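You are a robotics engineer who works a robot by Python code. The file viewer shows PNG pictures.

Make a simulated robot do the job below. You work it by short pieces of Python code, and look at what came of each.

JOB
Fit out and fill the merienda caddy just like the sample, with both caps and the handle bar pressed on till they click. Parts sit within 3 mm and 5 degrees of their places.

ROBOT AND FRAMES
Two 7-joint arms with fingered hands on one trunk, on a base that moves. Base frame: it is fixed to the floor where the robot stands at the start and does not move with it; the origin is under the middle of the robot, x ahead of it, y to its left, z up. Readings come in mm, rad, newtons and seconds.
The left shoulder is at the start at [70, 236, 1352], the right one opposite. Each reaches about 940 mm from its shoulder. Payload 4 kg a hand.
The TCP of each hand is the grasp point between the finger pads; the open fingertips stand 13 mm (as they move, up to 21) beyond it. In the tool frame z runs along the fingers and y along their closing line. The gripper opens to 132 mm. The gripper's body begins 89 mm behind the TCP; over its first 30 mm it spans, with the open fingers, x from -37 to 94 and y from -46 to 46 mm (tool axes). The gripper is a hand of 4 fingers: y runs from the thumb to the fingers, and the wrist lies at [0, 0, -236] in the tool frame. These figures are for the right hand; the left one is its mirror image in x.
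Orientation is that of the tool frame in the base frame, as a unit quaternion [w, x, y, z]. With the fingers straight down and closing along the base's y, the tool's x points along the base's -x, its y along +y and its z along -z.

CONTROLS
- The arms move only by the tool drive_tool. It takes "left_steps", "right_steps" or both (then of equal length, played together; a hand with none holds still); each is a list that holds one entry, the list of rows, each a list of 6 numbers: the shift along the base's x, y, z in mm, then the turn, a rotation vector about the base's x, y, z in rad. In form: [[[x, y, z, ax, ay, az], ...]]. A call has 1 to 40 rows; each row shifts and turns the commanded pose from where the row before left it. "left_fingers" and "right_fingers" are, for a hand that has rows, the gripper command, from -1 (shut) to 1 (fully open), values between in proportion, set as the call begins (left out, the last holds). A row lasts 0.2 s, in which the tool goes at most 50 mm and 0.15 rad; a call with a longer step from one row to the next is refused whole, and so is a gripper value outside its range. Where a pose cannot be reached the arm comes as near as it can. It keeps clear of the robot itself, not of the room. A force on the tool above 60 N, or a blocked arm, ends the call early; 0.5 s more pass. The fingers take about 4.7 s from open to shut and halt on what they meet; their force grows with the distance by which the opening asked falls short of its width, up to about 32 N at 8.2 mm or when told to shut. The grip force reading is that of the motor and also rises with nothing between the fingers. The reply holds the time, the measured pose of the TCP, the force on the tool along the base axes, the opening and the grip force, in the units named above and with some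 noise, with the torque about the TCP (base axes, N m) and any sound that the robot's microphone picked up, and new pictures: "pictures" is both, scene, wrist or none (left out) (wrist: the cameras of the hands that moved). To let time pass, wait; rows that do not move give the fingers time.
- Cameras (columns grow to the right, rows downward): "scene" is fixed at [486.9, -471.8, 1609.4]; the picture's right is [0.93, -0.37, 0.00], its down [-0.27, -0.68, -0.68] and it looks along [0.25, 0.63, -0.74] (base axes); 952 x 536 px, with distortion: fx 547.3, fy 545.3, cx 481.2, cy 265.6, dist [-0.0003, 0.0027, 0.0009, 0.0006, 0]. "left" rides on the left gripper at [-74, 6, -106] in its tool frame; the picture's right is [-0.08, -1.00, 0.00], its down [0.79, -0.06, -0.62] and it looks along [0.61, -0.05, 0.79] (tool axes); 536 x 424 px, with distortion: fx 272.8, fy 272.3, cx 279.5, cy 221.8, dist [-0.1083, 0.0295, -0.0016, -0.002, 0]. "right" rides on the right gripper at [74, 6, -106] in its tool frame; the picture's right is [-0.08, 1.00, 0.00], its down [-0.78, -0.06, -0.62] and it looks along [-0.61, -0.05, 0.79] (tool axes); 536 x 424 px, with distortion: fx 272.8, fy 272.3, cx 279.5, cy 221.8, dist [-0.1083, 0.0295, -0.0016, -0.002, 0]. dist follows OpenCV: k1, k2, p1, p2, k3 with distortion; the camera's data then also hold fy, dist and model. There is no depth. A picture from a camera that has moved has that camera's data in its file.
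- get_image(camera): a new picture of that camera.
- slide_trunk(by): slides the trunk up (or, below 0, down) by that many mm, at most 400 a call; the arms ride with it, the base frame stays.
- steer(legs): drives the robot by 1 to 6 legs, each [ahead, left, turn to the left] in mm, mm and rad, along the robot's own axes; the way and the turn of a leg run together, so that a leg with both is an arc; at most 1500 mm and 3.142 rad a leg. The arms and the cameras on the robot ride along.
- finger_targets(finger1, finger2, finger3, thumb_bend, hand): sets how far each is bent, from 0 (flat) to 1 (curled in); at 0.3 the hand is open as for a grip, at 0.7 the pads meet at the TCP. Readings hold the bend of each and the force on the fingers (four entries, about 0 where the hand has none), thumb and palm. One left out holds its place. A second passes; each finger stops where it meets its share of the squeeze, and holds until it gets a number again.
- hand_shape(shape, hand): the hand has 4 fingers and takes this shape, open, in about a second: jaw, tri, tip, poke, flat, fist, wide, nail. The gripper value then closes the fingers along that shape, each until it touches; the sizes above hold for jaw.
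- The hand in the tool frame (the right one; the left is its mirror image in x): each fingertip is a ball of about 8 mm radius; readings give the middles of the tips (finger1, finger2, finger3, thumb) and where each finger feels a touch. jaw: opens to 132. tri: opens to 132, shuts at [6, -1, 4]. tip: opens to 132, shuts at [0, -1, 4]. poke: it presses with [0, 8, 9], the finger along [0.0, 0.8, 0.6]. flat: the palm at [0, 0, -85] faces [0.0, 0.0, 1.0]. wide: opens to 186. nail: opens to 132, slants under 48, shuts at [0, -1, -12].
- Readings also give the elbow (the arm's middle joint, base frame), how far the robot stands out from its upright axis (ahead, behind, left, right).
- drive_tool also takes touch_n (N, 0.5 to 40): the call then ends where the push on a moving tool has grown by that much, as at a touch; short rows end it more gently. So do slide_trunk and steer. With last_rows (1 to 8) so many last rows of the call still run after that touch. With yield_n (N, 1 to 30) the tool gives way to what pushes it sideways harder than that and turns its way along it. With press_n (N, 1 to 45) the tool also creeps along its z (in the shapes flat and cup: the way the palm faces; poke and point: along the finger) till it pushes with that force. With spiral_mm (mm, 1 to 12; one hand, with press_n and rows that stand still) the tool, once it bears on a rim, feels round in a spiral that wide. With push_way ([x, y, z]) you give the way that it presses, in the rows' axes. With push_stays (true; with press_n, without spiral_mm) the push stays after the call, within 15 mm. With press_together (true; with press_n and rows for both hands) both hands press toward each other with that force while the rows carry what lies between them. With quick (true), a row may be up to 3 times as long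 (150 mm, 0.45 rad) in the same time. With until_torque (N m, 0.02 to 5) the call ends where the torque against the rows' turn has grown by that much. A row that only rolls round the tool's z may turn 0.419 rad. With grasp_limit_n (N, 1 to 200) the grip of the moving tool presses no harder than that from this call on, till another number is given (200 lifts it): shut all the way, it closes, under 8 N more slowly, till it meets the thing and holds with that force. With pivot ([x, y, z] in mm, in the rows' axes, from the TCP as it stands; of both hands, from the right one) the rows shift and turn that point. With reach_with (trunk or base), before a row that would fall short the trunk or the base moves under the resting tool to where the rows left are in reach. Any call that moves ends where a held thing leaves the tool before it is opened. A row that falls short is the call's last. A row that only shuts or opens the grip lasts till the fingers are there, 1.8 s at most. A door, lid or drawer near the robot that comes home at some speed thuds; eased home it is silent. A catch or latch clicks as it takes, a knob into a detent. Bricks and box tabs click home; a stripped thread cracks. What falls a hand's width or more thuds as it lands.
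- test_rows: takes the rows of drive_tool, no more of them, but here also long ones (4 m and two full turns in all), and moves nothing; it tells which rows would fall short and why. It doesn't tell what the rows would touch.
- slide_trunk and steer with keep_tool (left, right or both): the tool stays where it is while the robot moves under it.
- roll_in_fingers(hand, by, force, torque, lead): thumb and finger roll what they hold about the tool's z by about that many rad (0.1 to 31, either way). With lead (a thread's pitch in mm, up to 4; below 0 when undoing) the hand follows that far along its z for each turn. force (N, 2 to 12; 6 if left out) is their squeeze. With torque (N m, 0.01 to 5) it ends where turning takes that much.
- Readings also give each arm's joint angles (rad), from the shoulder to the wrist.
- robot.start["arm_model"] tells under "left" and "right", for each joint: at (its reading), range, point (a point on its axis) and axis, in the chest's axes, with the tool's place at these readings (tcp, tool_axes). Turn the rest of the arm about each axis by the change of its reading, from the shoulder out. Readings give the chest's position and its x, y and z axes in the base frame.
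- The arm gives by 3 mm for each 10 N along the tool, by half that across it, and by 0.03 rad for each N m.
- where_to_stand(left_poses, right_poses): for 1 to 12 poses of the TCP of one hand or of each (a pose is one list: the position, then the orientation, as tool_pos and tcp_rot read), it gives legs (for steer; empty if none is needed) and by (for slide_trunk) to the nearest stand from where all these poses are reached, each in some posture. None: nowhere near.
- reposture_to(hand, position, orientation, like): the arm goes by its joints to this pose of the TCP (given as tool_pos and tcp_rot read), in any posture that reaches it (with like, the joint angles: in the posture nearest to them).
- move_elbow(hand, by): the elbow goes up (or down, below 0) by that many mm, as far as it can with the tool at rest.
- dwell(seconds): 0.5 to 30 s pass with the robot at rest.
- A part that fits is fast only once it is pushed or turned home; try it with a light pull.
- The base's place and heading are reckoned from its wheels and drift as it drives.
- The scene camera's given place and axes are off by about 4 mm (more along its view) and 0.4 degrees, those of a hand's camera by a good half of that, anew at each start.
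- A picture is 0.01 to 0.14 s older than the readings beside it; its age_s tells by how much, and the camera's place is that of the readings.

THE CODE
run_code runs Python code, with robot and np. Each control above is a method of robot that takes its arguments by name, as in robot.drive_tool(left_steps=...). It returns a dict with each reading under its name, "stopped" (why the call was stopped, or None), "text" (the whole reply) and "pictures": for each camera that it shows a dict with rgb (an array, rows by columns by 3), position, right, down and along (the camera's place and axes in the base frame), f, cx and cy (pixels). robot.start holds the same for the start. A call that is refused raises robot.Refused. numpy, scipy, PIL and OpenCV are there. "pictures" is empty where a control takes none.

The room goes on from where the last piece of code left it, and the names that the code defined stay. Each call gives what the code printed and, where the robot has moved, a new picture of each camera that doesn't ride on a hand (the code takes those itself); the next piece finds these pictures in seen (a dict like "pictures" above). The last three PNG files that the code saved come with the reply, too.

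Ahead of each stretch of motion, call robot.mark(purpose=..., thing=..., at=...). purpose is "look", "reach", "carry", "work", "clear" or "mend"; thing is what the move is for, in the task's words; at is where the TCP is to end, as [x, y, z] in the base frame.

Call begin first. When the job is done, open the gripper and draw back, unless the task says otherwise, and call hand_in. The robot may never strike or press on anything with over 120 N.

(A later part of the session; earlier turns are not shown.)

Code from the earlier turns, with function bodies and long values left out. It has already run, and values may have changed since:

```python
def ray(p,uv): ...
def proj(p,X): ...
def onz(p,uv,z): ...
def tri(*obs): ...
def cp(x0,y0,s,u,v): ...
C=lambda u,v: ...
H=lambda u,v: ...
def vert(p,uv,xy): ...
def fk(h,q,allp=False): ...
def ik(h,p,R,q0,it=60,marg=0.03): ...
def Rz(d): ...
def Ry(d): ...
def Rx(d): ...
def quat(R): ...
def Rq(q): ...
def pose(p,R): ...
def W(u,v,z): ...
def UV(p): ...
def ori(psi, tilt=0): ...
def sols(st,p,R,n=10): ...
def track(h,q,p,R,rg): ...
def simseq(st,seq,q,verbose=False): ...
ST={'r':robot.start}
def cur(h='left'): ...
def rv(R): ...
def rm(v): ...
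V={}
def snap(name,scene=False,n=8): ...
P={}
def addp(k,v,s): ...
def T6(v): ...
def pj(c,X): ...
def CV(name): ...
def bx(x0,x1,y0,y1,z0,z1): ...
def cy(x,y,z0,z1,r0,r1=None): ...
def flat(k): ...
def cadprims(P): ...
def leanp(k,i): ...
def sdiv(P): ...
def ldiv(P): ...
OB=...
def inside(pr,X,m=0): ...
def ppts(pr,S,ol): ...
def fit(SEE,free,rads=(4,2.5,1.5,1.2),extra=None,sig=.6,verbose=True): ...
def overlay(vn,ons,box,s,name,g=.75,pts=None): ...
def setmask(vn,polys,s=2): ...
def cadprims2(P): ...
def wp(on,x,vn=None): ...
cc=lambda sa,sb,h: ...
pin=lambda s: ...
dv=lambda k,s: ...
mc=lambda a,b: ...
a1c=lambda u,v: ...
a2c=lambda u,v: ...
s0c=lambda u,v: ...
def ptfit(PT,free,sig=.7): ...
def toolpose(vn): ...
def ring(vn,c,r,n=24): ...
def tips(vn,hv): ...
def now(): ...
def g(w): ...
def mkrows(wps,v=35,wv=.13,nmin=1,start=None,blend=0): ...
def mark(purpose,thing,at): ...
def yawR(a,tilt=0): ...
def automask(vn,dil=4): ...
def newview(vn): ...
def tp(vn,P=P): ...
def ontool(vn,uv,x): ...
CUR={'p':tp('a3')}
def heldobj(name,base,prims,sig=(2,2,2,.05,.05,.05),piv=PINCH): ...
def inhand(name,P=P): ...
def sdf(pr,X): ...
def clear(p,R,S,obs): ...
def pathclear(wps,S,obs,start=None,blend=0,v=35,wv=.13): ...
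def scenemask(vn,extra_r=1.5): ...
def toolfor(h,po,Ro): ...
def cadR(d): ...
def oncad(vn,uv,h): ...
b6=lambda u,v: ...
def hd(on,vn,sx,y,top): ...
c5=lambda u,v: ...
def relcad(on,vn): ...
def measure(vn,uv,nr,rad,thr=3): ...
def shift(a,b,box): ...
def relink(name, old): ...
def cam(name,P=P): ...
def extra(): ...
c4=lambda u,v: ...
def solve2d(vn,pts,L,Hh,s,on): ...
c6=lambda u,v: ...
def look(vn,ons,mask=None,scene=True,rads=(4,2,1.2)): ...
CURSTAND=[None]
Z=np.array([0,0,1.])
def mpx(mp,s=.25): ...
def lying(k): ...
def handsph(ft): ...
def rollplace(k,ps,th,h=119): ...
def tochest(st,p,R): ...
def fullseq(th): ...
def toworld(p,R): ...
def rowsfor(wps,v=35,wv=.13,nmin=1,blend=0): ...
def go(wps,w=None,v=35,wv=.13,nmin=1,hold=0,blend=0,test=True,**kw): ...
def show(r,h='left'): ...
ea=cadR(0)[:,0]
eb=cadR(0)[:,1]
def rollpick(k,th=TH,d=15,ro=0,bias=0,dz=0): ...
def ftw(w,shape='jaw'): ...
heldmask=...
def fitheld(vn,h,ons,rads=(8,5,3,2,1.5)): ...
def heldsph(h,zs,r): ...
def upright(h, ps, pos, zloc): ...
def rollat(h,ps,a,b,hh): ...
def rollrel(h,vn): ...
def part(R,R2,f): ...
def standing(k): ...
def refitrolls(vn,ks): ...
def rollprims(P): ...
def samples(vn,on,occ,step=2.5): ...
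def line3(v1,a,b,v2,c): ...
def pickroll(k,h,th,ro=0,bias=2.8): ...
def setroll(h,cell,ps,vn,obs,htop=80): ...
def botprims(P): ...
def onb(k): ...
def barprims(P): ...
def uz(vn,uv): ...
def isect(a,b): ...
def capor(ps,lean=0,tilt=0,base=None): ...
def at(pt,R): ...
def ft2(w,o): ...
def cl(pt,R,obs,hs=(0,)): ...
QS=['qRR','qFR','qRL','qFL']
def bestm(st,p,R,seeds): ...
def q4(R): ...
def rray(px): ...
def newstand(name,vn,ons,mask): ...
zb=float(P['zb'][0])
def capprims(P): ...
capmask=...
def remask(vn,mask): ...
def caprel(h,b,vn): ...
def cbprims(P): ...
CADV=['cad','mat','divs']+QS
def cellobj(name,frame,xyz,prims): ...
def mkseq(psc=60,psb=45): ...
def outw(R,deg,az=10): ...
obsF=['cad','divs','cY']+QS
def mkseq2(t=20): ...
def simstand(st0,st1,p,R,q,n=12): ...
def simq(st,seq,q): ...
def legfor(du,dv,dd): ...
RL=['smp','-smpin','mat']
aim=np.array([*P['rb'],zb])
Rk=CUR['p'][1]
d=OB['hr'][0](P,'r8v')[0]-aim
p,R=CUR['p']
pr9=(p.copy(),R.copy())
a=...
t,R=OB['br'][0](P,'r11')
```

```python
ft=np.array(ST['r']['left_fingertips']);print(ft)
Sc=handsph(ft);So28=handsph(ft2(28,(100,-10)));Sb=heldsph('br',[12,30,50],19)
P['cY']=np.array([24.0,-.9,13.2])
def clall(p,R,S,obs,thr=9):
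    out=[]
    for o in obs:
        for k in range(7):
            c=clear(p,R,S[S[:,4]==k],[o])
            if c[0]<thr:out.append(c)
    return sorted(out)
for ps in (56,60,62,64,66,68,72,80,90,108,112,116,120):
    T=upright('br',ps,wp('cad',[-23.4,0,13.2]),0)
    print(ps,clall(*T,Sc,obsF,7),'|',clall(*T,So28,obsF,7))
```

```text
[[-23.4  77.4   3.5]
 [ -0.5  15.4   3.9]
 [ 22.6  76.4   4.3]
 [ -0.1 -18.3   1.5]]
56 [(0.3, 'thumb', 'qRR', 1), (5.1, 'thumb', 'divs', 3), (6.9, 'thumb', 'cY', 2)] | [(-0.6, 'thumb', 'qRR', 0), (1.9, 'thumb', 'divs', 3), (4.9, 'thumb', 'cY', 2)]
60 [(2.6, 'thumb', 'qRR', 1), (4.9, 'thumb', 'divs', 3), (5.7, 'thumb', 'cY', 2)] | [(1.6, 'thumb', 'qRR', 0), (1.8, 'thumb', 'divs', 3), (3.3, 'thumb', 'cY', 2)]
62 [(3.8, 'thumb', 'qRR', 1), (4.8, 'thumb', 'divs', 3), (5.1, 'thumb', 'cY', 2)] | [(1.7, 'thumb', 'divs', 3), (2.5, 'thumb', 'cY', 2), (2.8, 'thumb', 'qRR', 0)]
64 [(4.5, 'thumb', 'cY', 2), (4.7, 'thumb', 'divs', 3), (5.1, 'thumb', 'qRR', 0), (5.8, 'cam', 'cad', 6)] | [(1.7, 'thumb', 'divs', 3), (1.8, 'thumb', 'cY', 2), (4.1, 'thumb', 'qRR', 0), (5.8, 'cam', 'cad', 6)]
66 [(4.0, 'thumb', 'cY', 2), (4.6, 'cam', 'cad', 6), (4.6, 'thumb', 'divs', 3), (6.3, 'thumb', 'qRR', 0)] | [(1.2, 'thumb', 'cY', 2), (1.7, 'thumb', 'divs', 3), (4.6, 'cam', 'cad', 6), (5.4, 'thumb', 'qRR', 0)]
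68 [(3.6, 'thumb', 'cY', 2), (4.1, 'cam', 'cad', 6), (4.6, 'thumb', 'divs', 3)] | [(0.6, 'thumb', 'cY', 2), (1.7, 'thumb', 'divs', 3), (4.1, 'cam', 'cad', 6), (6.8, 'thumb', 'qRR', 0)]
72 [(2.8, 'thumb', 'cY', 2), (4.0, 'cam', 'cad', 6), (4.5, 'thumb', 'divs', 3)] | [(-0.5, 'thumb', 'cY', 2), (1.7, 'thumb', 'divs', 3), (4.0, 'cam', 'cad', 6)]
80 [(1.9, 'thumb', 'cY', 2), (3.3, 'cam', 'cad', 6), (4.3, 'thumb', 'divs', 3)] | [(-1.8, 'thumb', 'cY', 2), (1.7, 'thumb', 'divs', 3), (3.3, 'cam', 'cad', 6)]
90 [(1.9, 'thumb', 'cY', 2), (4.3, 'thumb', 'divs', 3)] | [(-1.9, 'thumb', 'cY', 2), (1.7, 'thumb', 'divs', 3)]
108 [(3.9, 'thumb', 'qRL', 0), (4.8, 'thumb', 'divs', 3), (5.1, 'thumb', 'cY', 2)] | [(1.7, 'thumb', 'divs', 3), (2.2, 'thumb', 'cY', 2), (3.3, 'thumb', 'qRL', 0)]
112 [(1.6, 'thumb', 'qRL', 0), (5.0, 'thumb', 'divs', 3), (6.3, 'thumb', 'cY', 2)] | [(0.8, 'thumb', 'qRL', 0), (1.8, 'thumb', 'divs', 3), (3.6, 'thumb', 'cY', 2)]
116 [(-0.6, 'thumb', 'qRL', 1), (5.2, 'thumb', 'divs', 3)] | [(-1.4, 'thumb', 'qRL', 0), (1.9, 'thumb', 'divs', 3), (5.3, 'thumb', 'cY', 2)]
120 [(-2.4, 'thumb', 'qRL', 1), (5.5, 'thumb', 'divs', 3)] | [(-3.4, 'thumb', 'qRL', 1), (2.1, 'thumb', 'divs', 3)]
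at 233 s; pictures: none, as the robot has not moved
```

```python
qn=np.array(ST['r']['left_joint angles'])
Fh=upright('br',62,wp('cad',[-23.4,0,95]),0);Ff=upright('br',62,wp('cad',[-23.4,0,13]),0)
v1=upright('br',45,W(985,-70,zb+45),0);v2=upright('br',55,W(860,40,zb+135),0);v3=upright('br',62,wp('cad',[-23.4,0,145]),0)
def barseq(ps):
    Rp=capor(ps,base=Rz(np.degrees(P['bar'][2])));Rl=capor(90,base=cadR(0))
    return [('bar',*at([*P['bar'][:2],zb+170],Rp)),('bar',*at([*P['bar'][:2],zb+10],Rp)),('up',*at([*P['bar'][:2],zb+170],Rp)),('pl',*at(wp('cad',[0,0,215]),Rl)),('pl',*at(wp('cad',[0,0,180]),Rl)),('plL',*at(wp('cad',[0,84,205]),Rl)),('plR',*at(wp('cad',[0,-84,205]),Rl))]
sF=[('v1',*v1),('v2',*v2),('v3',*v3),('F',*Ff),('up',*v3)]
print(robot.test_rows(left_steps=[rowsfor([(p,R) for n,p,R in sF],v=45)])['text'])
print(simq((0,0,0,0),sF,qn))
qa=np.array([1.9,.7,-2.2,1.3,-1.2,.3,-.8])
for st in [(0,0,35,0),(0,0,42,0),(0,0,48,0),(0,40,35,0),(0,40,42,0),(0,80,35,0),(0,80,42,0)]:
    print(st,simq(st,sF[1:]+barseq(0),qa)[0],simq(st,sF[1:]+barseq(180),qa)[0][4:7])
```

```text
left hand would fall short: row 5, 6, 7, 8, 9, 10, 11, 17 (row 5: joint 3, 5 at its end (1 is at the shoulder); short by 22.0 mm and 0.017 rad; another posture of the arm reaches the last pose; with reach_with the robot looks for a place from which the rows are in reach)
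left fingertips at the last pose, as now bent (base frame): [[630.0, 320.0, 1065.0], [680.0, 275.0, 1061.0], [614.0, 277.0, 1065.0], [711.0, 262.0, 1061.0]]
(array([ 0.16, -2.79, -1.83,  0.25,  0.2 ]), array([ 0.78,  2.37, -1.22,  2.19, -1.1 ,  0.34, -1.07]))
(0, 0, 35, 0) [0.2  0.1  0.15 0.08 0.12 0.27 0.21 0.13 0.17 0.04 0.08] [0.11 0.26 0.19]
(0, 0, 42, 0) [0.22 0.19 0.23 0.17 0.19 0.07 0.18 0.2  0.24 0.16 0.18] [0.18 0.07 0.18]
(0, 0, 48, 0) [ 0.18  0.21  0.28  0.22 -0.05 -1.82 -1.26  0.17  0.28  0.23  0.24] [-0.04 -1.83 -1.27]
(0, 40, 35, 0) [0.21 0.16 0.2  0.13 0.16 0.27 0.21 0.17 0.21 0.1  0.13] [0.15 0.27 0.2 ]
(0, 40, 42, 0) [ 0.22  0.22  0.26  0.2   0.17 -0.01  0.11  0.2   0.26  0.2   0.22] [ 0.22 -0.02  0.11]
(0, 80, 35, 0) [0.22 0.2  0.24 0.17 0.2  0.26 0.21 0.21 0.24 0.15 0.18] [0.19 0.27 0.2 ]
(0, 80, 42, 0) [ 0.19  0.21  0.29  0.23  0.14 -0.67 -0.01  0.2   0.29  0.24  0.25] [ 0.21 -0.68 -0.02]
at 233 s; pictures: scene
```

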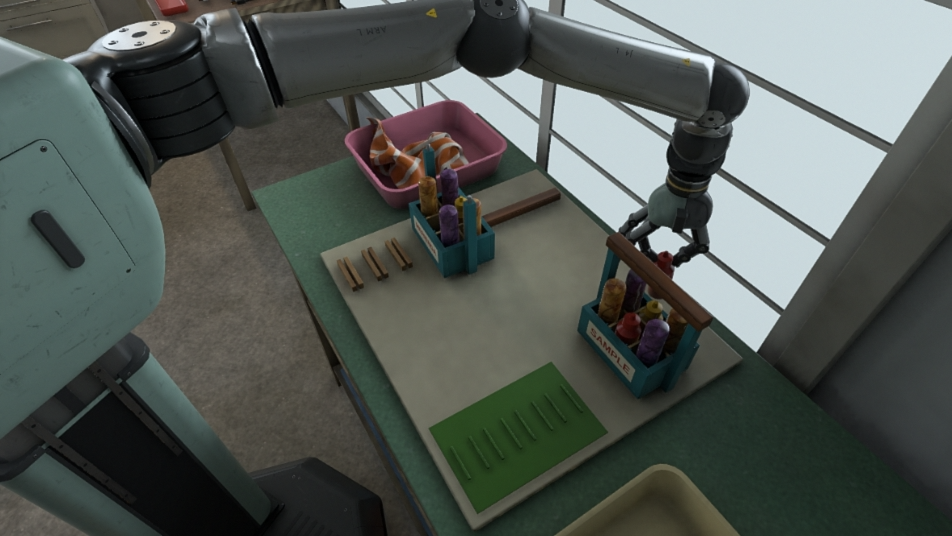

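```python
C_=(0,70,35,0)
for uvh,t in [((900,0,35),0),((920,0,35),0),((930,-10,35),6),((930,-10,40),10),((910,0,40),10),((940,-20,35),14)]:
    p,R=upright('br',52,W(uvh[0],uvh[1],zb+uvh[2]),0);via=(p,outw(R,t))
    m1,q=simq((0,0,0,0),[('v1',*upright('br',46,W(985,-80,zb+35),0)),('v',*via)],qn);m2,q2=simstand((0,0,0,0),C_,*via,q);m3,q3=simq(C_,sF[1:]+barseq(0),q2)
    print(uvh,t,m1,q,round(m2,2),q2,m3)
```

```text
(900, 0, 35) 0 [0.17 0.06] [ 1.92  1.53 -2.15  1.36 -1.41  0.09 -1.4 ] 0.04 [ 1.59  0.09 -2.53  0.44 -1.13  0.88 -1.32] [0.16 0.19 0.23 0.16 0.19 0.26 0.21 0.2  0.23 0.14 0.17]
(920, 0, 35) 0 [0.17 0.08] [ 1.91  1.48 -2.18  1.26 -1.38  0.14 -1.45] -1.43 [ 1.6   0.06 -2.57  0.42 -0.88  1.09 -1.11] [0.15 0.19 0.23 0.16 0.19 0.26 0.21 0.2  0.23 0.14 0.17]
(930, -10, 35) 6 [0.17 0.13] [ 1.89  1.51 -2.12  1.35 -1.34  0.02 -1.39] -0.1 [ 1.57  0.06 -2.57  0.39 -1.03  0.85 -1.24] [0.17 0.19 0.23 0.16 0.19 0.26 0.21 0.2  0.23 0.14 0.17]
(930, -10, 40) 10 [0.17 0.13] [ 1.9   1.56 -2.1   1.44 -1.33 -0.08 -1.35] 0.13 [ 1.61  0.16 -2.25  0.54 -1.16  0.48 -1.34] [0.17 0.19 0.23 0.16 0.19 0.26 0.21 0.2  0.23 0.14 0.17]
(910, 0, 40) 10 [0.17 0.1 ] [ 1.91  1.63 -2.07  1.54 -1.37 -0.12 -1.32] 0.1 [ 1.66  0.3  -2.16  0.82 -1.16  0.33 -1.25] [0.17 0.19 0.23 0.16 0.19 0.26 0.21 0.2  0.23 0.14 0.17]
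(940, -20, 35) 14 [0.17 0.19] [ 1.87  1.56 -2.1   1.48 -1.27 -0.14 -1.31] 0.19 [ 1.59  0.17 -2.18  0.57 -1.14  0.35 -1.32] [0.16 0.18 0.23 0.16 0.19 0.26 0.21 0.2  0.23 0.14 0.17]
at 233 s; pictures: none, as the robot has not moved
```

```python
p,R=upright('br',52,W(930,-10,zb+45),0);via=(p,outw(R,13))
p0,R0c=CUR['p']
wps=[(p0+W(2,45,8),R0c),(p0+W(-12,100,14),part(R0c,via[1],.5)),via]
SS=np.vstack([Sc,Sb]);c1=pathclear(wps,SS,['smp','smpin','cad','bar','table'],blend=1,v=25);print(c1);assert c1[0]>12
go(wps,blend=1,v=25)
leg=legfor(0,70,35);print(leg)
r=show(robot.steer(legs=[leg],keep_tool='left'));print(r['robot x, y, heading'],UV([*r['robot x, y, heading'][:2],0]),r['chest position'],r['left_tool_pos'],r['left_elbow'])
newstand('st5','r12',['mat','smp','-smpin','-br','cad','bar'],capmask)
overlay('r12',['mat','smp','-smpin','br','cad','bar'],(0,0,536,424),2,'a.png')
```

```text
(22.3, 'held', 'table', 0, 0)
stop:  | t 234.9 | F [0.4, 0.3, -0.8] T [0.0, 0.05, 0.02] | w 22.1 gf 23.8 [0.1, 22.5, 0.0, 0.0, 22.3, 0.0] | q [ 1.81  1.61 -1.96  1.54 -1.35 -0.16 -1.31]
   extra {'left_touch': [None, [0.1, 10.9, 2.6], None, [1.5, -13.0, 1.1]]}
   meas [918.74 144.26 965.54] err [-0.54  0.57  3.01] rot err deg [0.08 0.03 0.11]
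[-48.54939164803681, 51.9443387545907, 0.6108652381980153]
stop:  | t 241.7 | F [-0.3, 0.3, -0.6] T [0.04, 0.02, 0.02] | w 22.1 gf 23.9 [0.1, 22.3, 0.0, 0.0, 22.2, 0.1] | q [ 1.63  0.29 -2.03  0.76 -1.22  0.2  -1.32]
   extra {'left_touch': [None, [-0.1, 10.4, 2.4], None, [1.5, -12.7, 0.6]]}
[144.7, 89.2, -0.272] [157.33  64.37   0.  ] [143.2, 85.8, 1325.6] [914.8, 152.0, 964.4] [618.8, 275.7, 1329.1]
r12/mat:9,0.73 r12/smp:188,0.17 r12/cad:65,0.21 r12/bar:45,0.37
st5 [ 2.563 -0.718  0.17   0.001 -0.001  0.001] +- [1.055 1.068 0.72  0.001 0.001 0.002]
vr12 [ 0.032 -0.01   0.636  0.003 -0.003 -0.   ] +- [0.992 0.992 0.72  0.001 0.001 0.002]
at 242 s; pictures: scene, a.png
```

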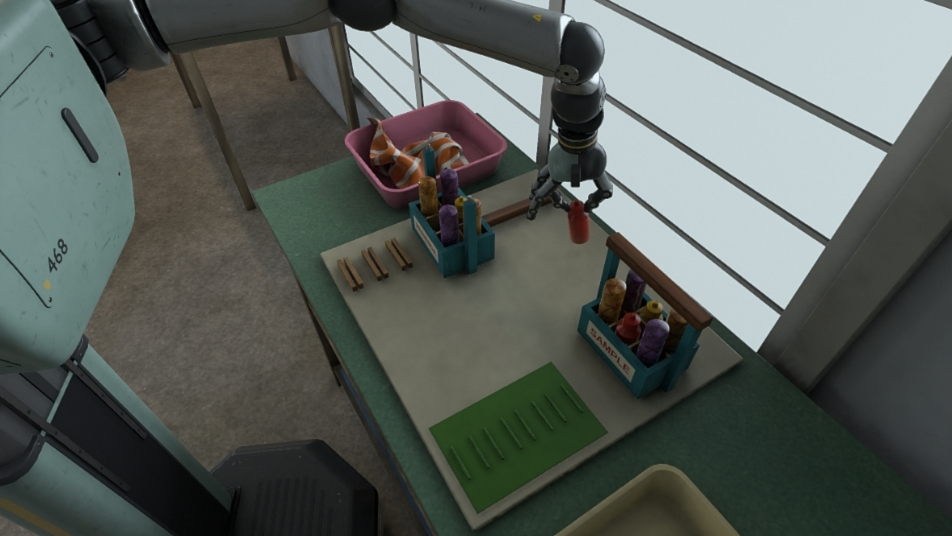

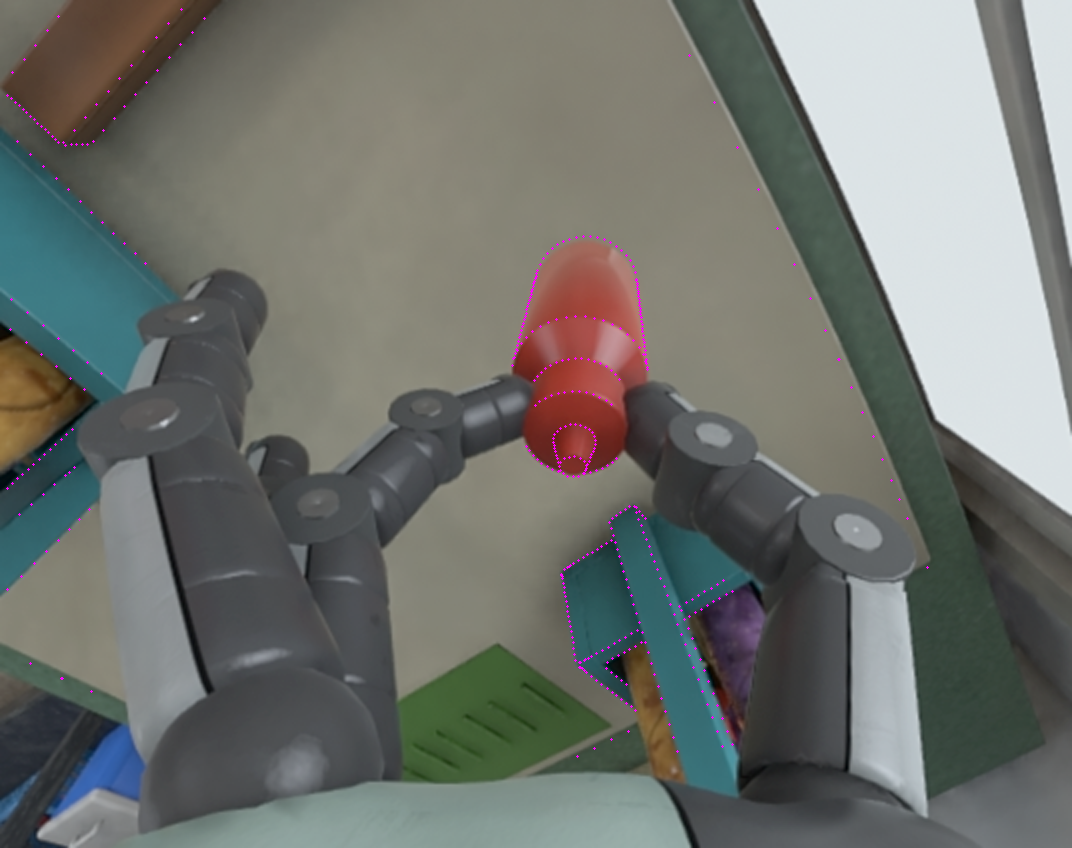

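```python
wps=[upright('br',58,wp('cad',[140,-70,128]),0),upright('br',62,wp('cad',[60,-2,152]),0),upright('br',62,wp('cad',[-18,0,146]),0),upright('br',62,wp('cad',[-23.4,0,120]),0),upright('br',62,wp('cad',[-23.4,0,96]),0)]
c1=pathclear(wps,SS,obsF+['smp','smpin'],blend=1,v=25);print(c1);assert c1[0]>8
go(wps,blend=1,v=25)
CL=['cad','mat','smp','-smpin','divs','-cY']+['-'+q for q in QS]
capmask2=[[(535,372),(490,366),(385,390),(290,470),(305,440),(260,420),(275,265),(125,265),(70,420),(105,800),(410,800),(395,550),(470,470),(535,440)],capmask[1]]
look('r13',CL+['-br'],capmask2,rads=(8,5,3,2,1.2))
relink('br2','br')
fit({'r13':['br2']+['-'+q for q in QS],'Sr13':['br2','-cad']+['-'+q for q in QS]},['br2'],rads=(3,2,1.5,1.2))
print(relcad('br','r13'),relcad('br2','r13'))
overlay('r13',['br2','smp','-smpin','cY']+CADV,(0,0,536,424),2,'a.png')
overlay('Sr13',['br2','cY']+CADV,(400,120,520,280),6,'c.png')
```

```text
(10.6, 'held', 'qFR', 0, 14)
stop:  | t 246.0 | F [-0.8, 0.1, -0.5] T [0.0, -0.01, 0.02] | w 22.1 gf 23.9 [0.0, 22.1, 0.0, 0.0, 22.1, 0.0] | q [ 2.02  0.92 -2.21  1.87 -1.26  0.24 -0.79]
   extra {'left_touch': [None, [-0.7, 10.5, 3.2], None, [0.2, -13.9, 0.9]]}
   meas [ 696.5   271.86 1012.31] err [ 0.54  4.33 -1.22] rot err deg [-0.12  0.27 -0.06]
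r13/cad:210,0.34 r13/mat:79,1.07 r13/smp:194,0.15 r13/divs:162,0.17
vr13 [-0.539 -1.556 -0.862  0.001  0.    -0.003] +- [0.065 0.06  0.159 0.001 0.001 0.   ]
   vision-cmd [ 0.1   2.21 -1.91] [-0.06  0.29 -0.24]
r13/br2:241,0.12 Sr13/br2:99,0.21
br2 [-0.302  0.001 -0.426  0.003  0.002  0.   ] +- [0.119 0.062 0.162 0.001 0.003 0.03 ]
(array([-23.51,   2.14,  94.09]), array([10.38,  0.29, -0.03])) (array([-23.15,   2.16,  94.51]), array([10.37,  0.16, -0.2 ]))
at 246 s; pictures: scene, a.png, c.png
```

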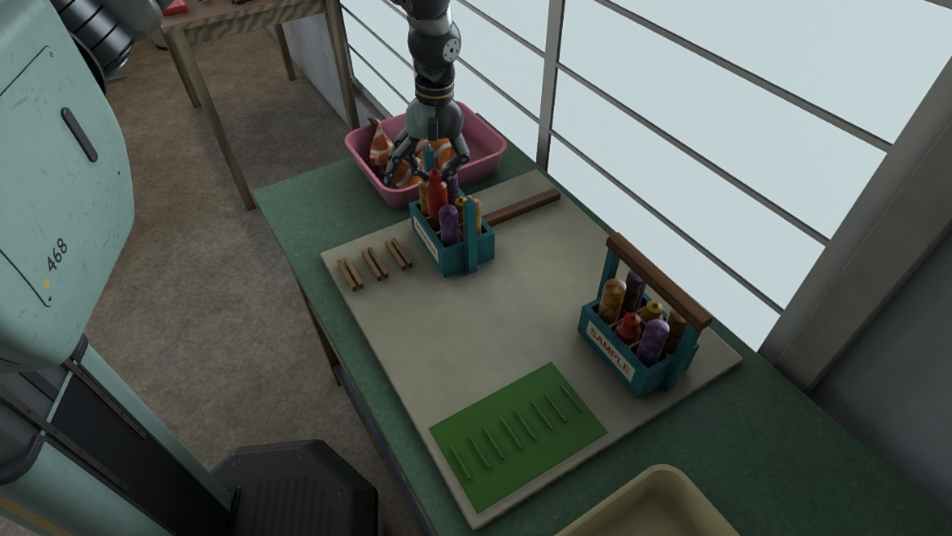

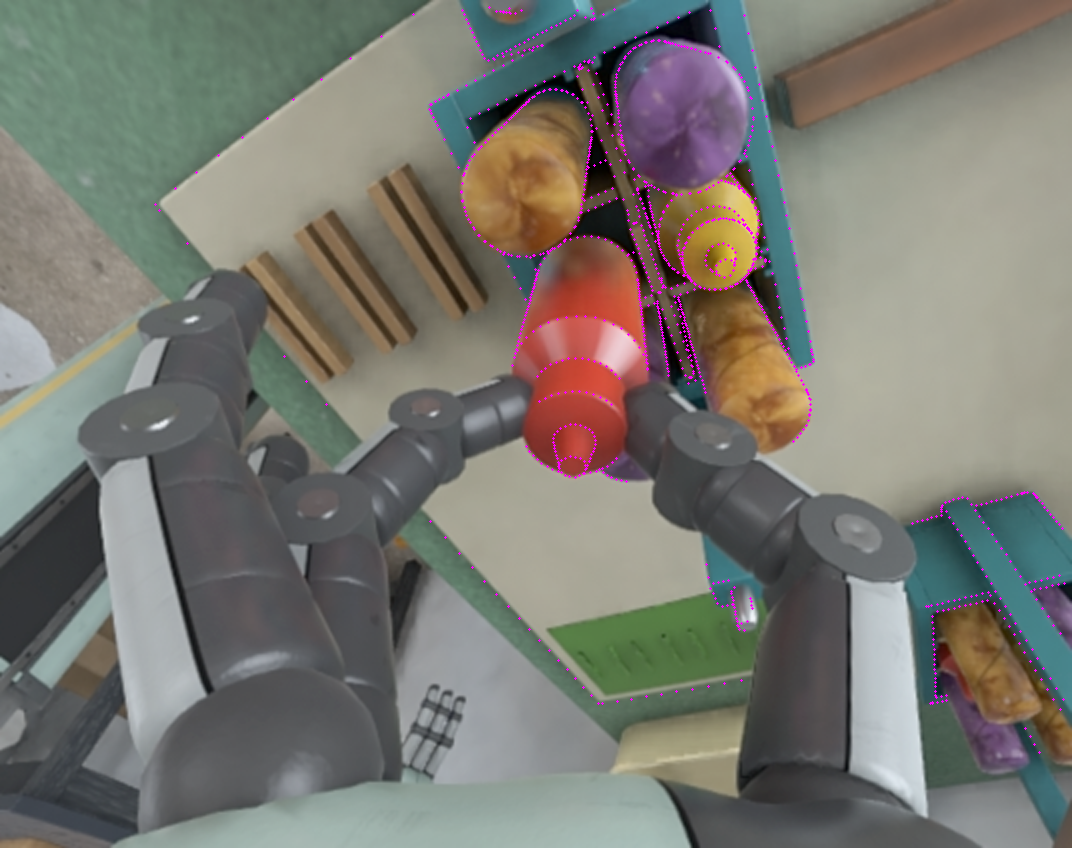

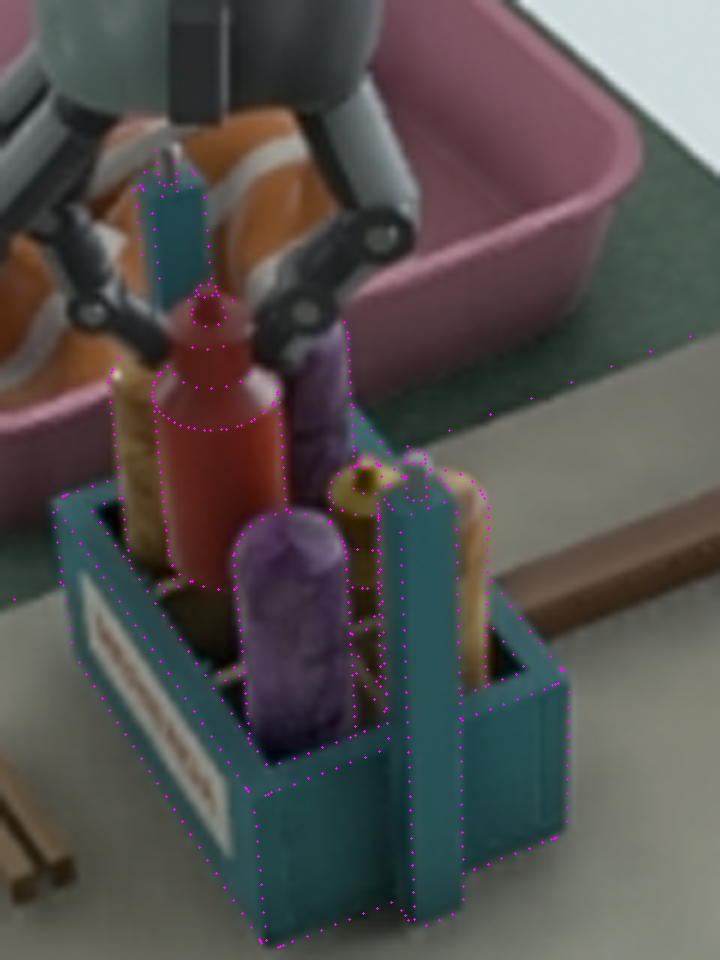

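```python
fit({'r13':['cY','-cad','-divs','-br2']+['-'+q for q in QS],'Sr0':['cY','-cad']+['-'+q for q in QS]},['cY'],rads=(2,1.2))
go([upright('br2',62.5,wp('cad',[-23.5,0,89]),0),upright('br2',62.5,wp('cad',[-23.5,0,75]),0)],v=5,touch_n=2)
look('r14',CL+['-br2'],capmask2)
d,e=relcad('br2','r14');print(d,e)
if not ST['r']['stopped'] and np.hypot(d[0]+23.5,d[1])<2.5:
    p,R=CUR['p'];c=.8*(-(d[0]+23.5)*ea-(d[1]-.2)*eb)
    go([(p+c-3*Z,R),(p+c-(d[2]-36)*Z,R)],v=4,touch_n=2)
    look('r15',CL+['-br2'],capmask2);print(relcad('br2','r15'))
    overlay('r15',['br2','smp','-smpin','cY']+CADV,(0,0,536,424),2,'a.png')
    overlay('Sr15',['br2','cY']+CADV,(400,120,520,280),6,'c.png')
    p,R=CUR['p'];print(clall(p-23*Z,R,Sc,obsF))
```

```text
r13/cY:226,0.14 Sr0/cY:53,0.17
cY [23.973 -0.634 13.283] +- [0.047 0.101 0.237]
stop:  | t 247.3 | F [0.7, 0.1, -1.1] T [0.0, 0.0, 0.01] | w 21.8 gf 23.9 [0.0, 21.2, 0.0, 0.2, 21.3, 0.0] | q [ 1.98  0.91 -2.21  1.87 -1.23  0.21 -0.77]
   extra {'left_touch': [None, [0.0, 10.5, 2.9], None, [1.0, -13.0, 0.6]]}
   meas [694.33 267.99 991.68] err [-1.38  0.76 -0.43] rot err deg [-0.33  0.09  0.23]
r14/cad:173,0.44 r14/mat:76,0.98 r14/smp:173,0.15 r14/divs:154,0.19
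vr14 [-0.694 -0.847  0.647  0.002 -0.001 -0.002] +- [0.083 0.07  0.163 0.001 0.001 0.   ]
   vision-cmd [-0.99 -0.26 -0.33] [-0.24  0.04  0.11]
[-24.6   -0.5   74.68] [11.22  0.06 -0.23]
stop:  | t 249.9 | F [-0.8, -0.6, -0.5] T [0.02, -0.01, 0.03] | w 21.8 gf 23.9 [0.0, 21.2, 0.0, 0.0, 21.2, 0.1] | q [ 1.89  0.9  -2.22  1.83 -1.16  0.15 -0.78]
   extra {'left_touch': [None, [-0.3, 11.4, 3.3], None, [1.2, -13.1, 1.0]]}
   meas [696.81 269.5  954.1 ] err [1.26 1.88 1.  ] rot err deg [-0.03 -0.1   0.08]
r15/cad:160,0.29 r15/mat:74,0.81 r15/smp:152,0.16 r15/divs:129,0.24
vr15 [-1.884 -1.027 -0.277 -0.001  0.002 -0.002] +- [0.058 0.035 0.137 0.001 0.001 0.   ]
   vision-cmd [0.2  1.06 0.09] [-0.08  0.03 -0.03]
(array([-23.47,   0.98,  36.1 ]), array([11.18,  0.1 , -0.31]))
[(4.2, 'thumb', 'divs', 3), (4.3, 'thumb', 'cY', 2), (5.1, 'thumb', 'qRR', 1), (6.3, 'cam', 'cad', 6)]
at 250 s; pictures: scene, a.png, c.png
```

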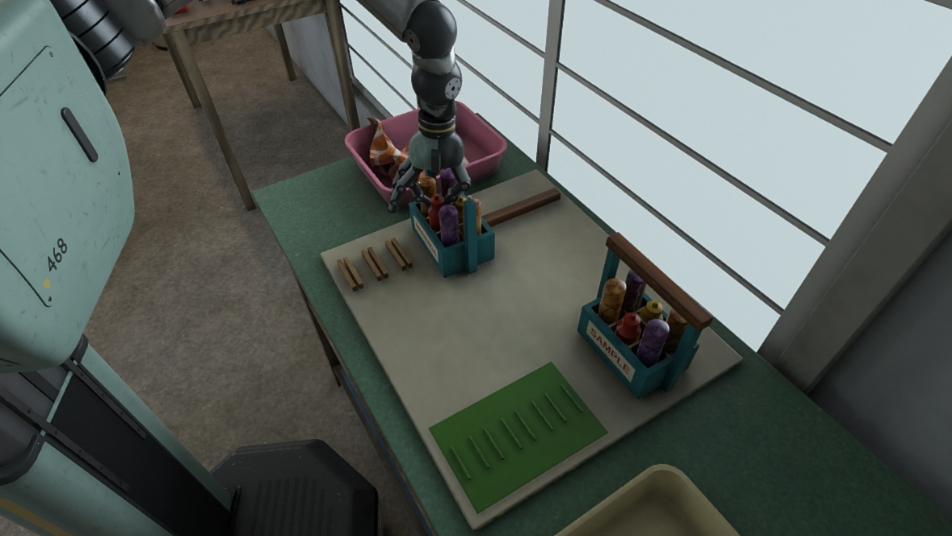

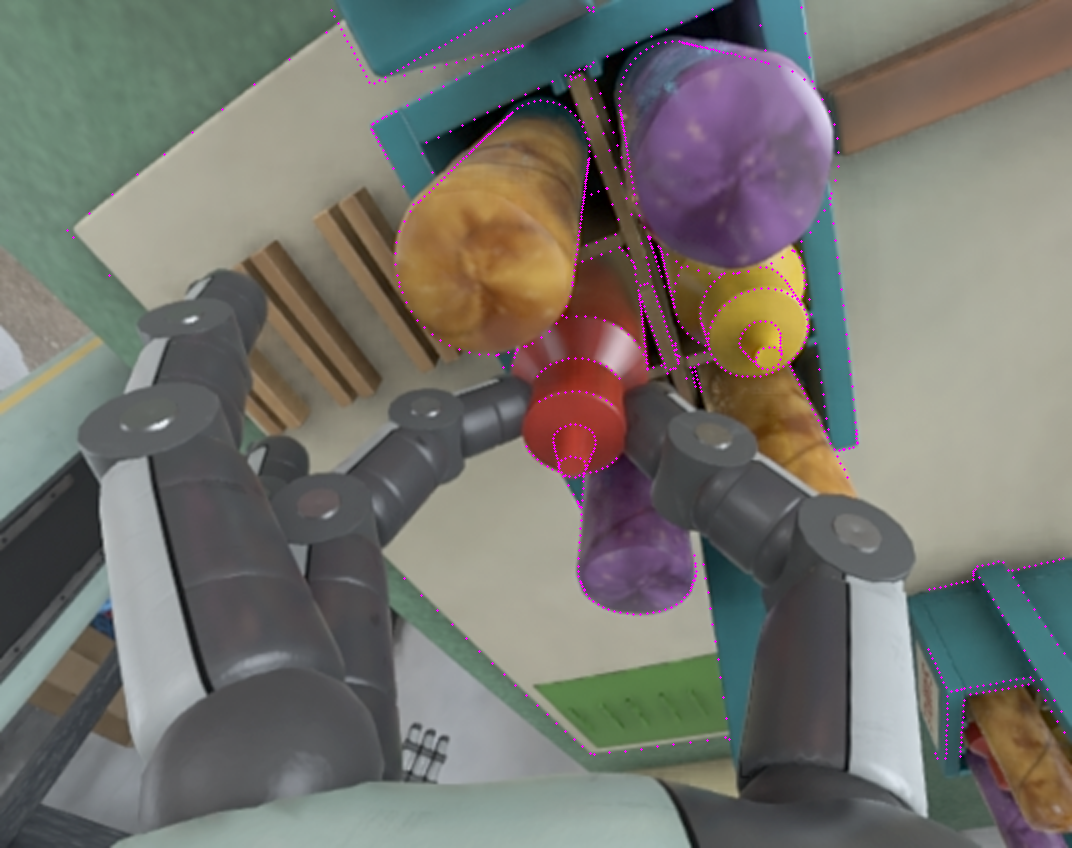

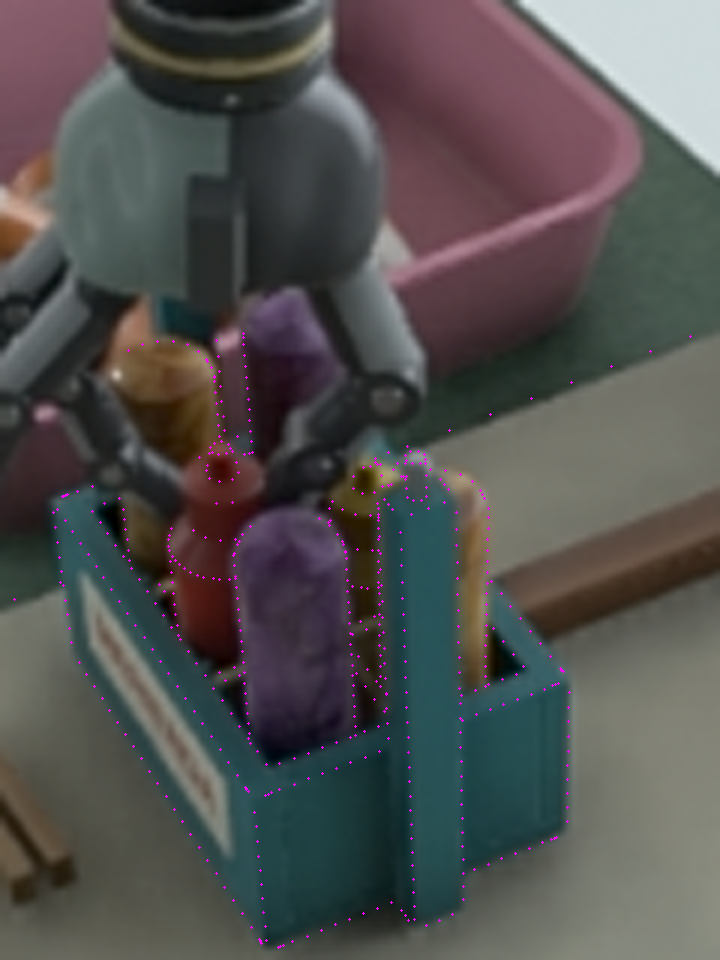

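```python
p,R=CUR['p']
go([(p-.5*eb-25.5*Z,R)],v=2.6,touch_n=2)
look('r16',CL+['-br2'],capmask2);print(relcad('br2','r16'))
overlay('r16',['br2','smp','-smpin','cY']+CADV,(0,0,536,424),2,'a.png')
overlay('Sr16',['br2','cY']+CADV,(400,120,520,280),6,'c.png')
print(clall(*CUR['p'],Sc,obsF),clall(*CUR['p'],So28,obsF))
```

```text
stop: stopped in row 10 (left hand): the force on the tool changed by as much as was asked; the commanded pose now lies on the row's line, as far along as the tool got | t 252.6 | F [0.2, 0.6, 0.8] T [0.02, -0.02, 0.01] | w 21.8 gf 24.5 [0.1, 21.1, 0.1, 0.0, 21.2, 0.1] | q [ 1.8   0.9  -2.18  1.8  -1.15  0.11 -0.8 ]
   extra {'left_touch': [None, [0.5, 11.3, 1.9], None, [0.7, -13.0, 1.1]]}
   meas [696.88 267.81 931.14] err [ 1.09 -0.37  3.44] rot err deg [ 0.01 -0.1   0.23]
r16/cad:142,0.29 r16/mat:42,1.24 r16/smp:144,0.19 r16/divs:93,0.22
vr16 [-1.876 -1.184 -1.401  0.001  0.    -0.003] +- [0.046 0.034 0.122 0.001 0.001 0.   ]
   vision-cmd [-1.42 -1.2  -1.  ] [ 0.05  0.   -0.19]
(array([-23.81,  -0.97,  13.04]), array([11.22, -0.  , -0.26]))
[(3.3, 'thumb', 'qRR', 1), (4.4, 'thumb', 'divs', 3), (5.3, 'thumb', 'cY', 2), (6.1, 'cam', 'cad', 6)] [(1.2, 'thumb', 'divs', 3), (2.2, 'thumb', 'qRR', 0), (3.0, 'thumb', 'cY', 2), (6.1, 'cam', 'cad', 6)]
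at 253 s; pictures: scene, a.png, c.png
```

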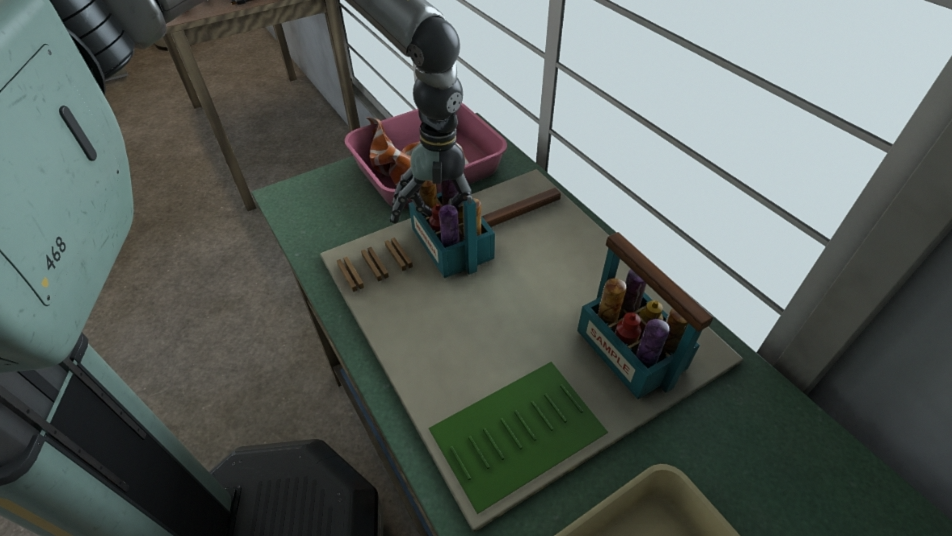

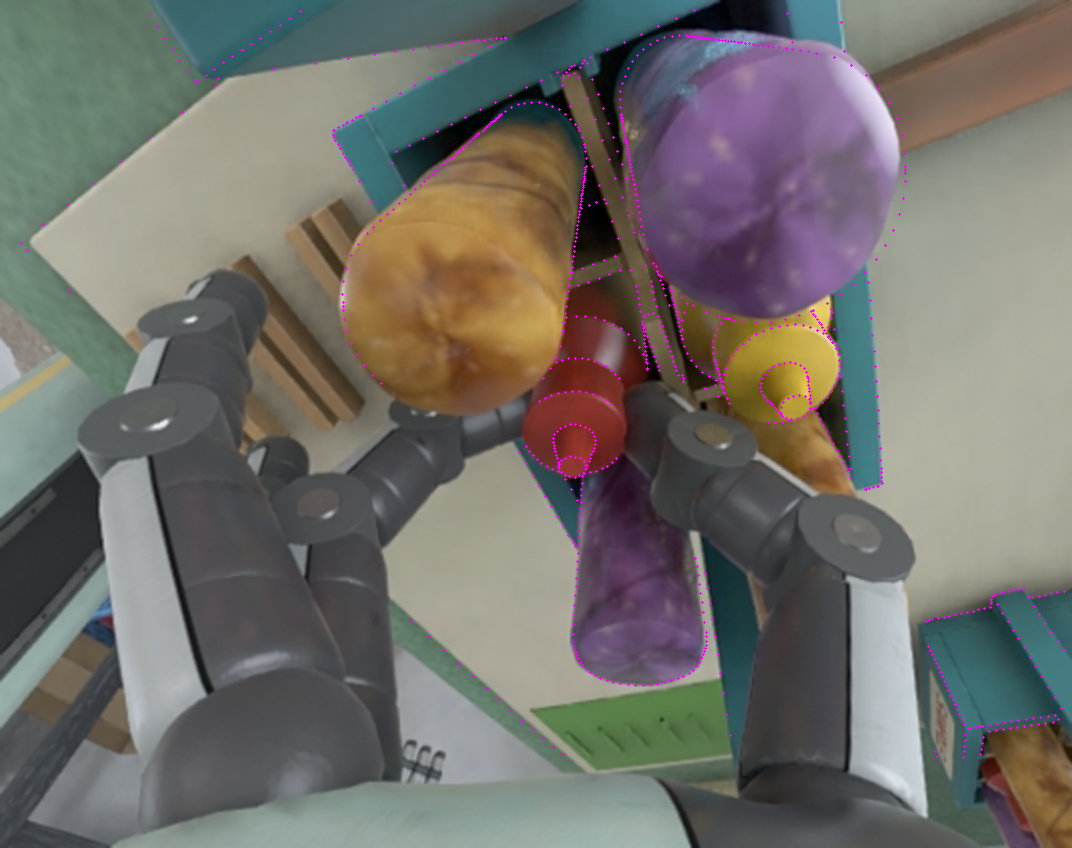

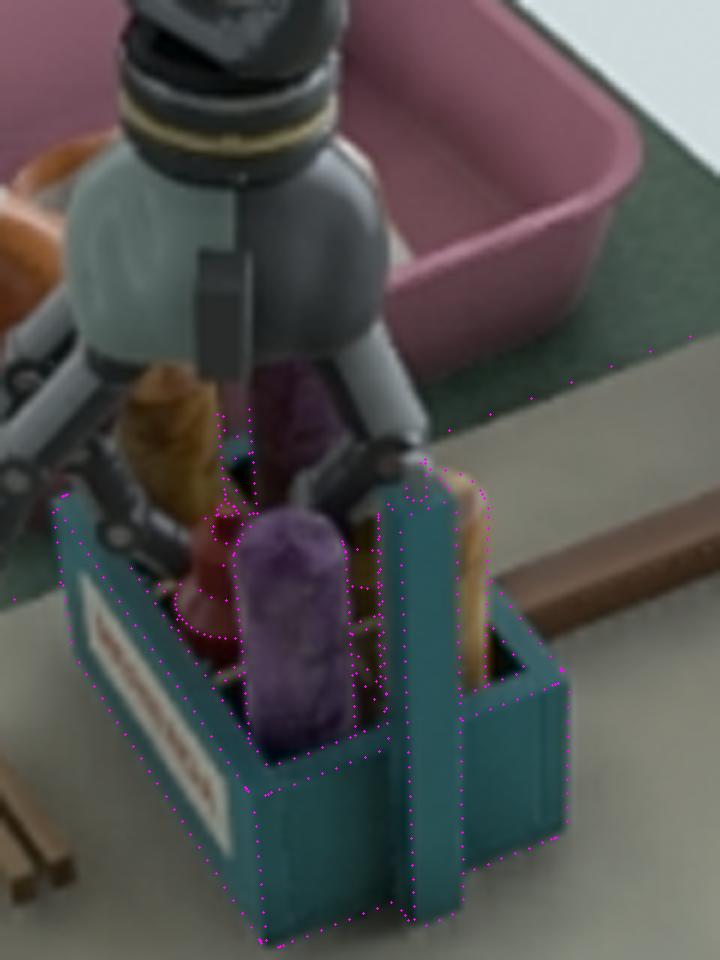

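```python
cellobj('cRd','cad',[-23.8,-1,13.2],cbprims)
p,R=CUR['p']
mark('clear','red bottle',p+120*Z)
r=go([],w=28.5,hold=2);print(r['left_fingertips'])
assert max(r['left_finger forces'])<1.5
r=go([(p+.5*eb+10*Z,R),(p+1.5*eb+24*Z,R)],v=5,touch_n=2)
assert not r['stopped']
go([(p+2*eb+60*Z,R),(p+2*eb+20*ea+125*Z,R)],v=25)
look('r17',CL+['-cRd'],heldmask)
fit({'r17':['cY','cRd','-cad','-divs']+['-'+q for q in QS],'Sr17':['cY','cRd','-cad']+['-'+q for q in QS]},['cY','cRd'],rads=(3,2,1.2))
overlay('r17',['smp','-smpin','cY','cRd','bar']+CADV,(0,0,536,424),2,'a.png')
overlay('Sr17',['cRd','cY']+CADV,(400,120,520,280),6,'c.png')
```

```text
stop:  | t 253.9 | F [-2.8, 0.3, 1.2] T [0.0, -0.02, 0.01] | w 27.9 gf 0.1 [0.1, 0.1, 0.1, 0.0, 2.5, 0.0] | q [ 1.8   0.9  -2.18  1.8  -1.15  0.11 -0.8 ]
   extra {'left_mean force': [-0.56, 0.02, 1.24], 'left_touch': [None, None, None, [-5.1, -23.0, 10.1]]}
   meas [695.15 267.81 930.3 ] err [-0.31  1.2   0.15] rot err deg [ 0.05  0.11 -0.02]
[[-22.6, 78.9, 2.8], [-0.8, 19.0, 4.3], [24.1, 79.3, 3.3], [-0.1, -21.8, 2.3]]
Traceback (most recent call last):
  File "code137", line 5, in <module>
    assert max(r['left_finger forces'])<1.5
           ^^^^^^^^^^^^^^^^^^^^^^^^^^^^^^^^
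AssertionError
at 254 s; pictures: scene
```

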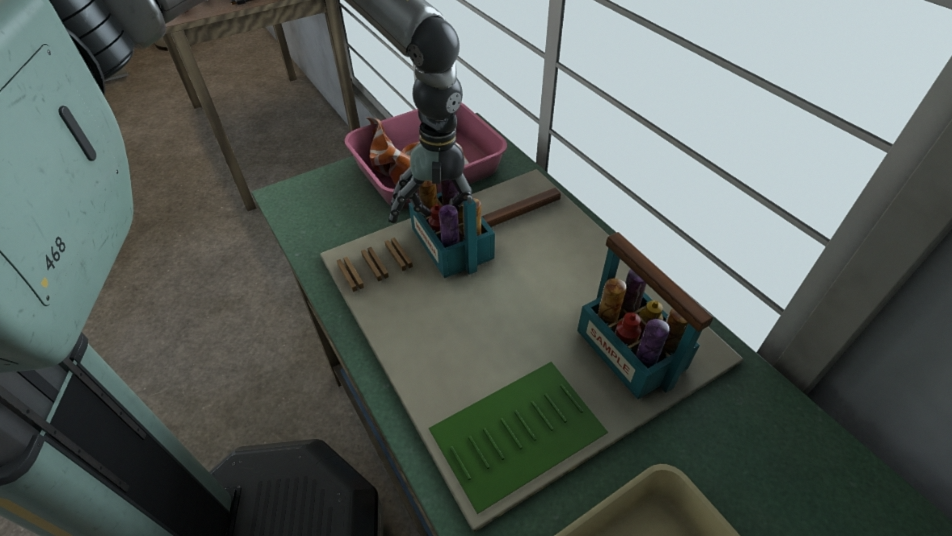

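```python
r=go([(p+.5*eb+10*Z,R),(p+1.5*eb+24*Z,R)],v=6)
assert max(r['left_finger forces'])<1.0
go([(p+2*eb+60*Z,R),(p+2*eb+20*ea+125*Z,R)],v=25)
look('r17',CL+['-cRd'],heldmask)
fit({'r17':['cY','cRd','-cad','-divs']+['-'+q for q in QS],'Sr17':['cY','cRd','-cad']+['-'+q for q in QS]},['cY','cRd'],rads=(3,2,1.2))
overlay('r17',['smp','-smpin','cY','cRd','bar']+CADV,(0,0,536,424),2,'a.png')
overlay('Sr17',['cRd','cY']+CADV,(400,120,520,280),6,'c.png')
```

```text
stop:  | t 255.4 | F [0.8, 0.0, -0.3] T [-0.01, 0.02, 0.03] | w 30.4 gf 0.3 [0.0, 0.0, 0.0, 0.1, 0.0, 0.0] | q [ 1.85  0.92 -2.16  1.83 -1.2   0.13 -0.79]
   meas [695.73 269.13 955.41] err [0.43 1.03 1.27] rot err deg [-0.11 -0.04  0.2 ]
stop:  | t 256.8 | F [-0.1, 0.5, 0.3] T [-0.03, -0.02, 0.01] | w 30.4 gf 0.1 [0.1, 0.0, 0.0, 0.0, 0.1, 0.1] | q [ 2.09  0.9  -2.18  1.81 -1.34  0.32 -0.83]
   meas [ 714.08  271.27 1056.76] err [-1.06  0.51  1.62] rot err deg [-0.03  0.06  0.08]
r17/cad:250,0.32 r17/mat:94,0.89 r17/smp:204,0.16 r17/divs:169,0.20
vr17 [-0.203 -0.463 -0.388  0.    -0.002 -0.003] +- [0.1   0.098 0.225 0.001 0.001 0.   ]
   vision-cmd [-1.13 -0.67  1.44] [-0.02 -0.03 -0.07]
r17/cY:204,0.13 r17/cRd:191,0.19 Sr17/cY:53,0.15 Sr17/cRd:67,0.26
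cY [24.033 -0.666 13.181] +- [0.06  0.092 0.263]
cRd [-23.477  -0.738  13.238] +- [0.088 0.1   0.265]
at 257 s; pictures: scene, a.png, c.png
```

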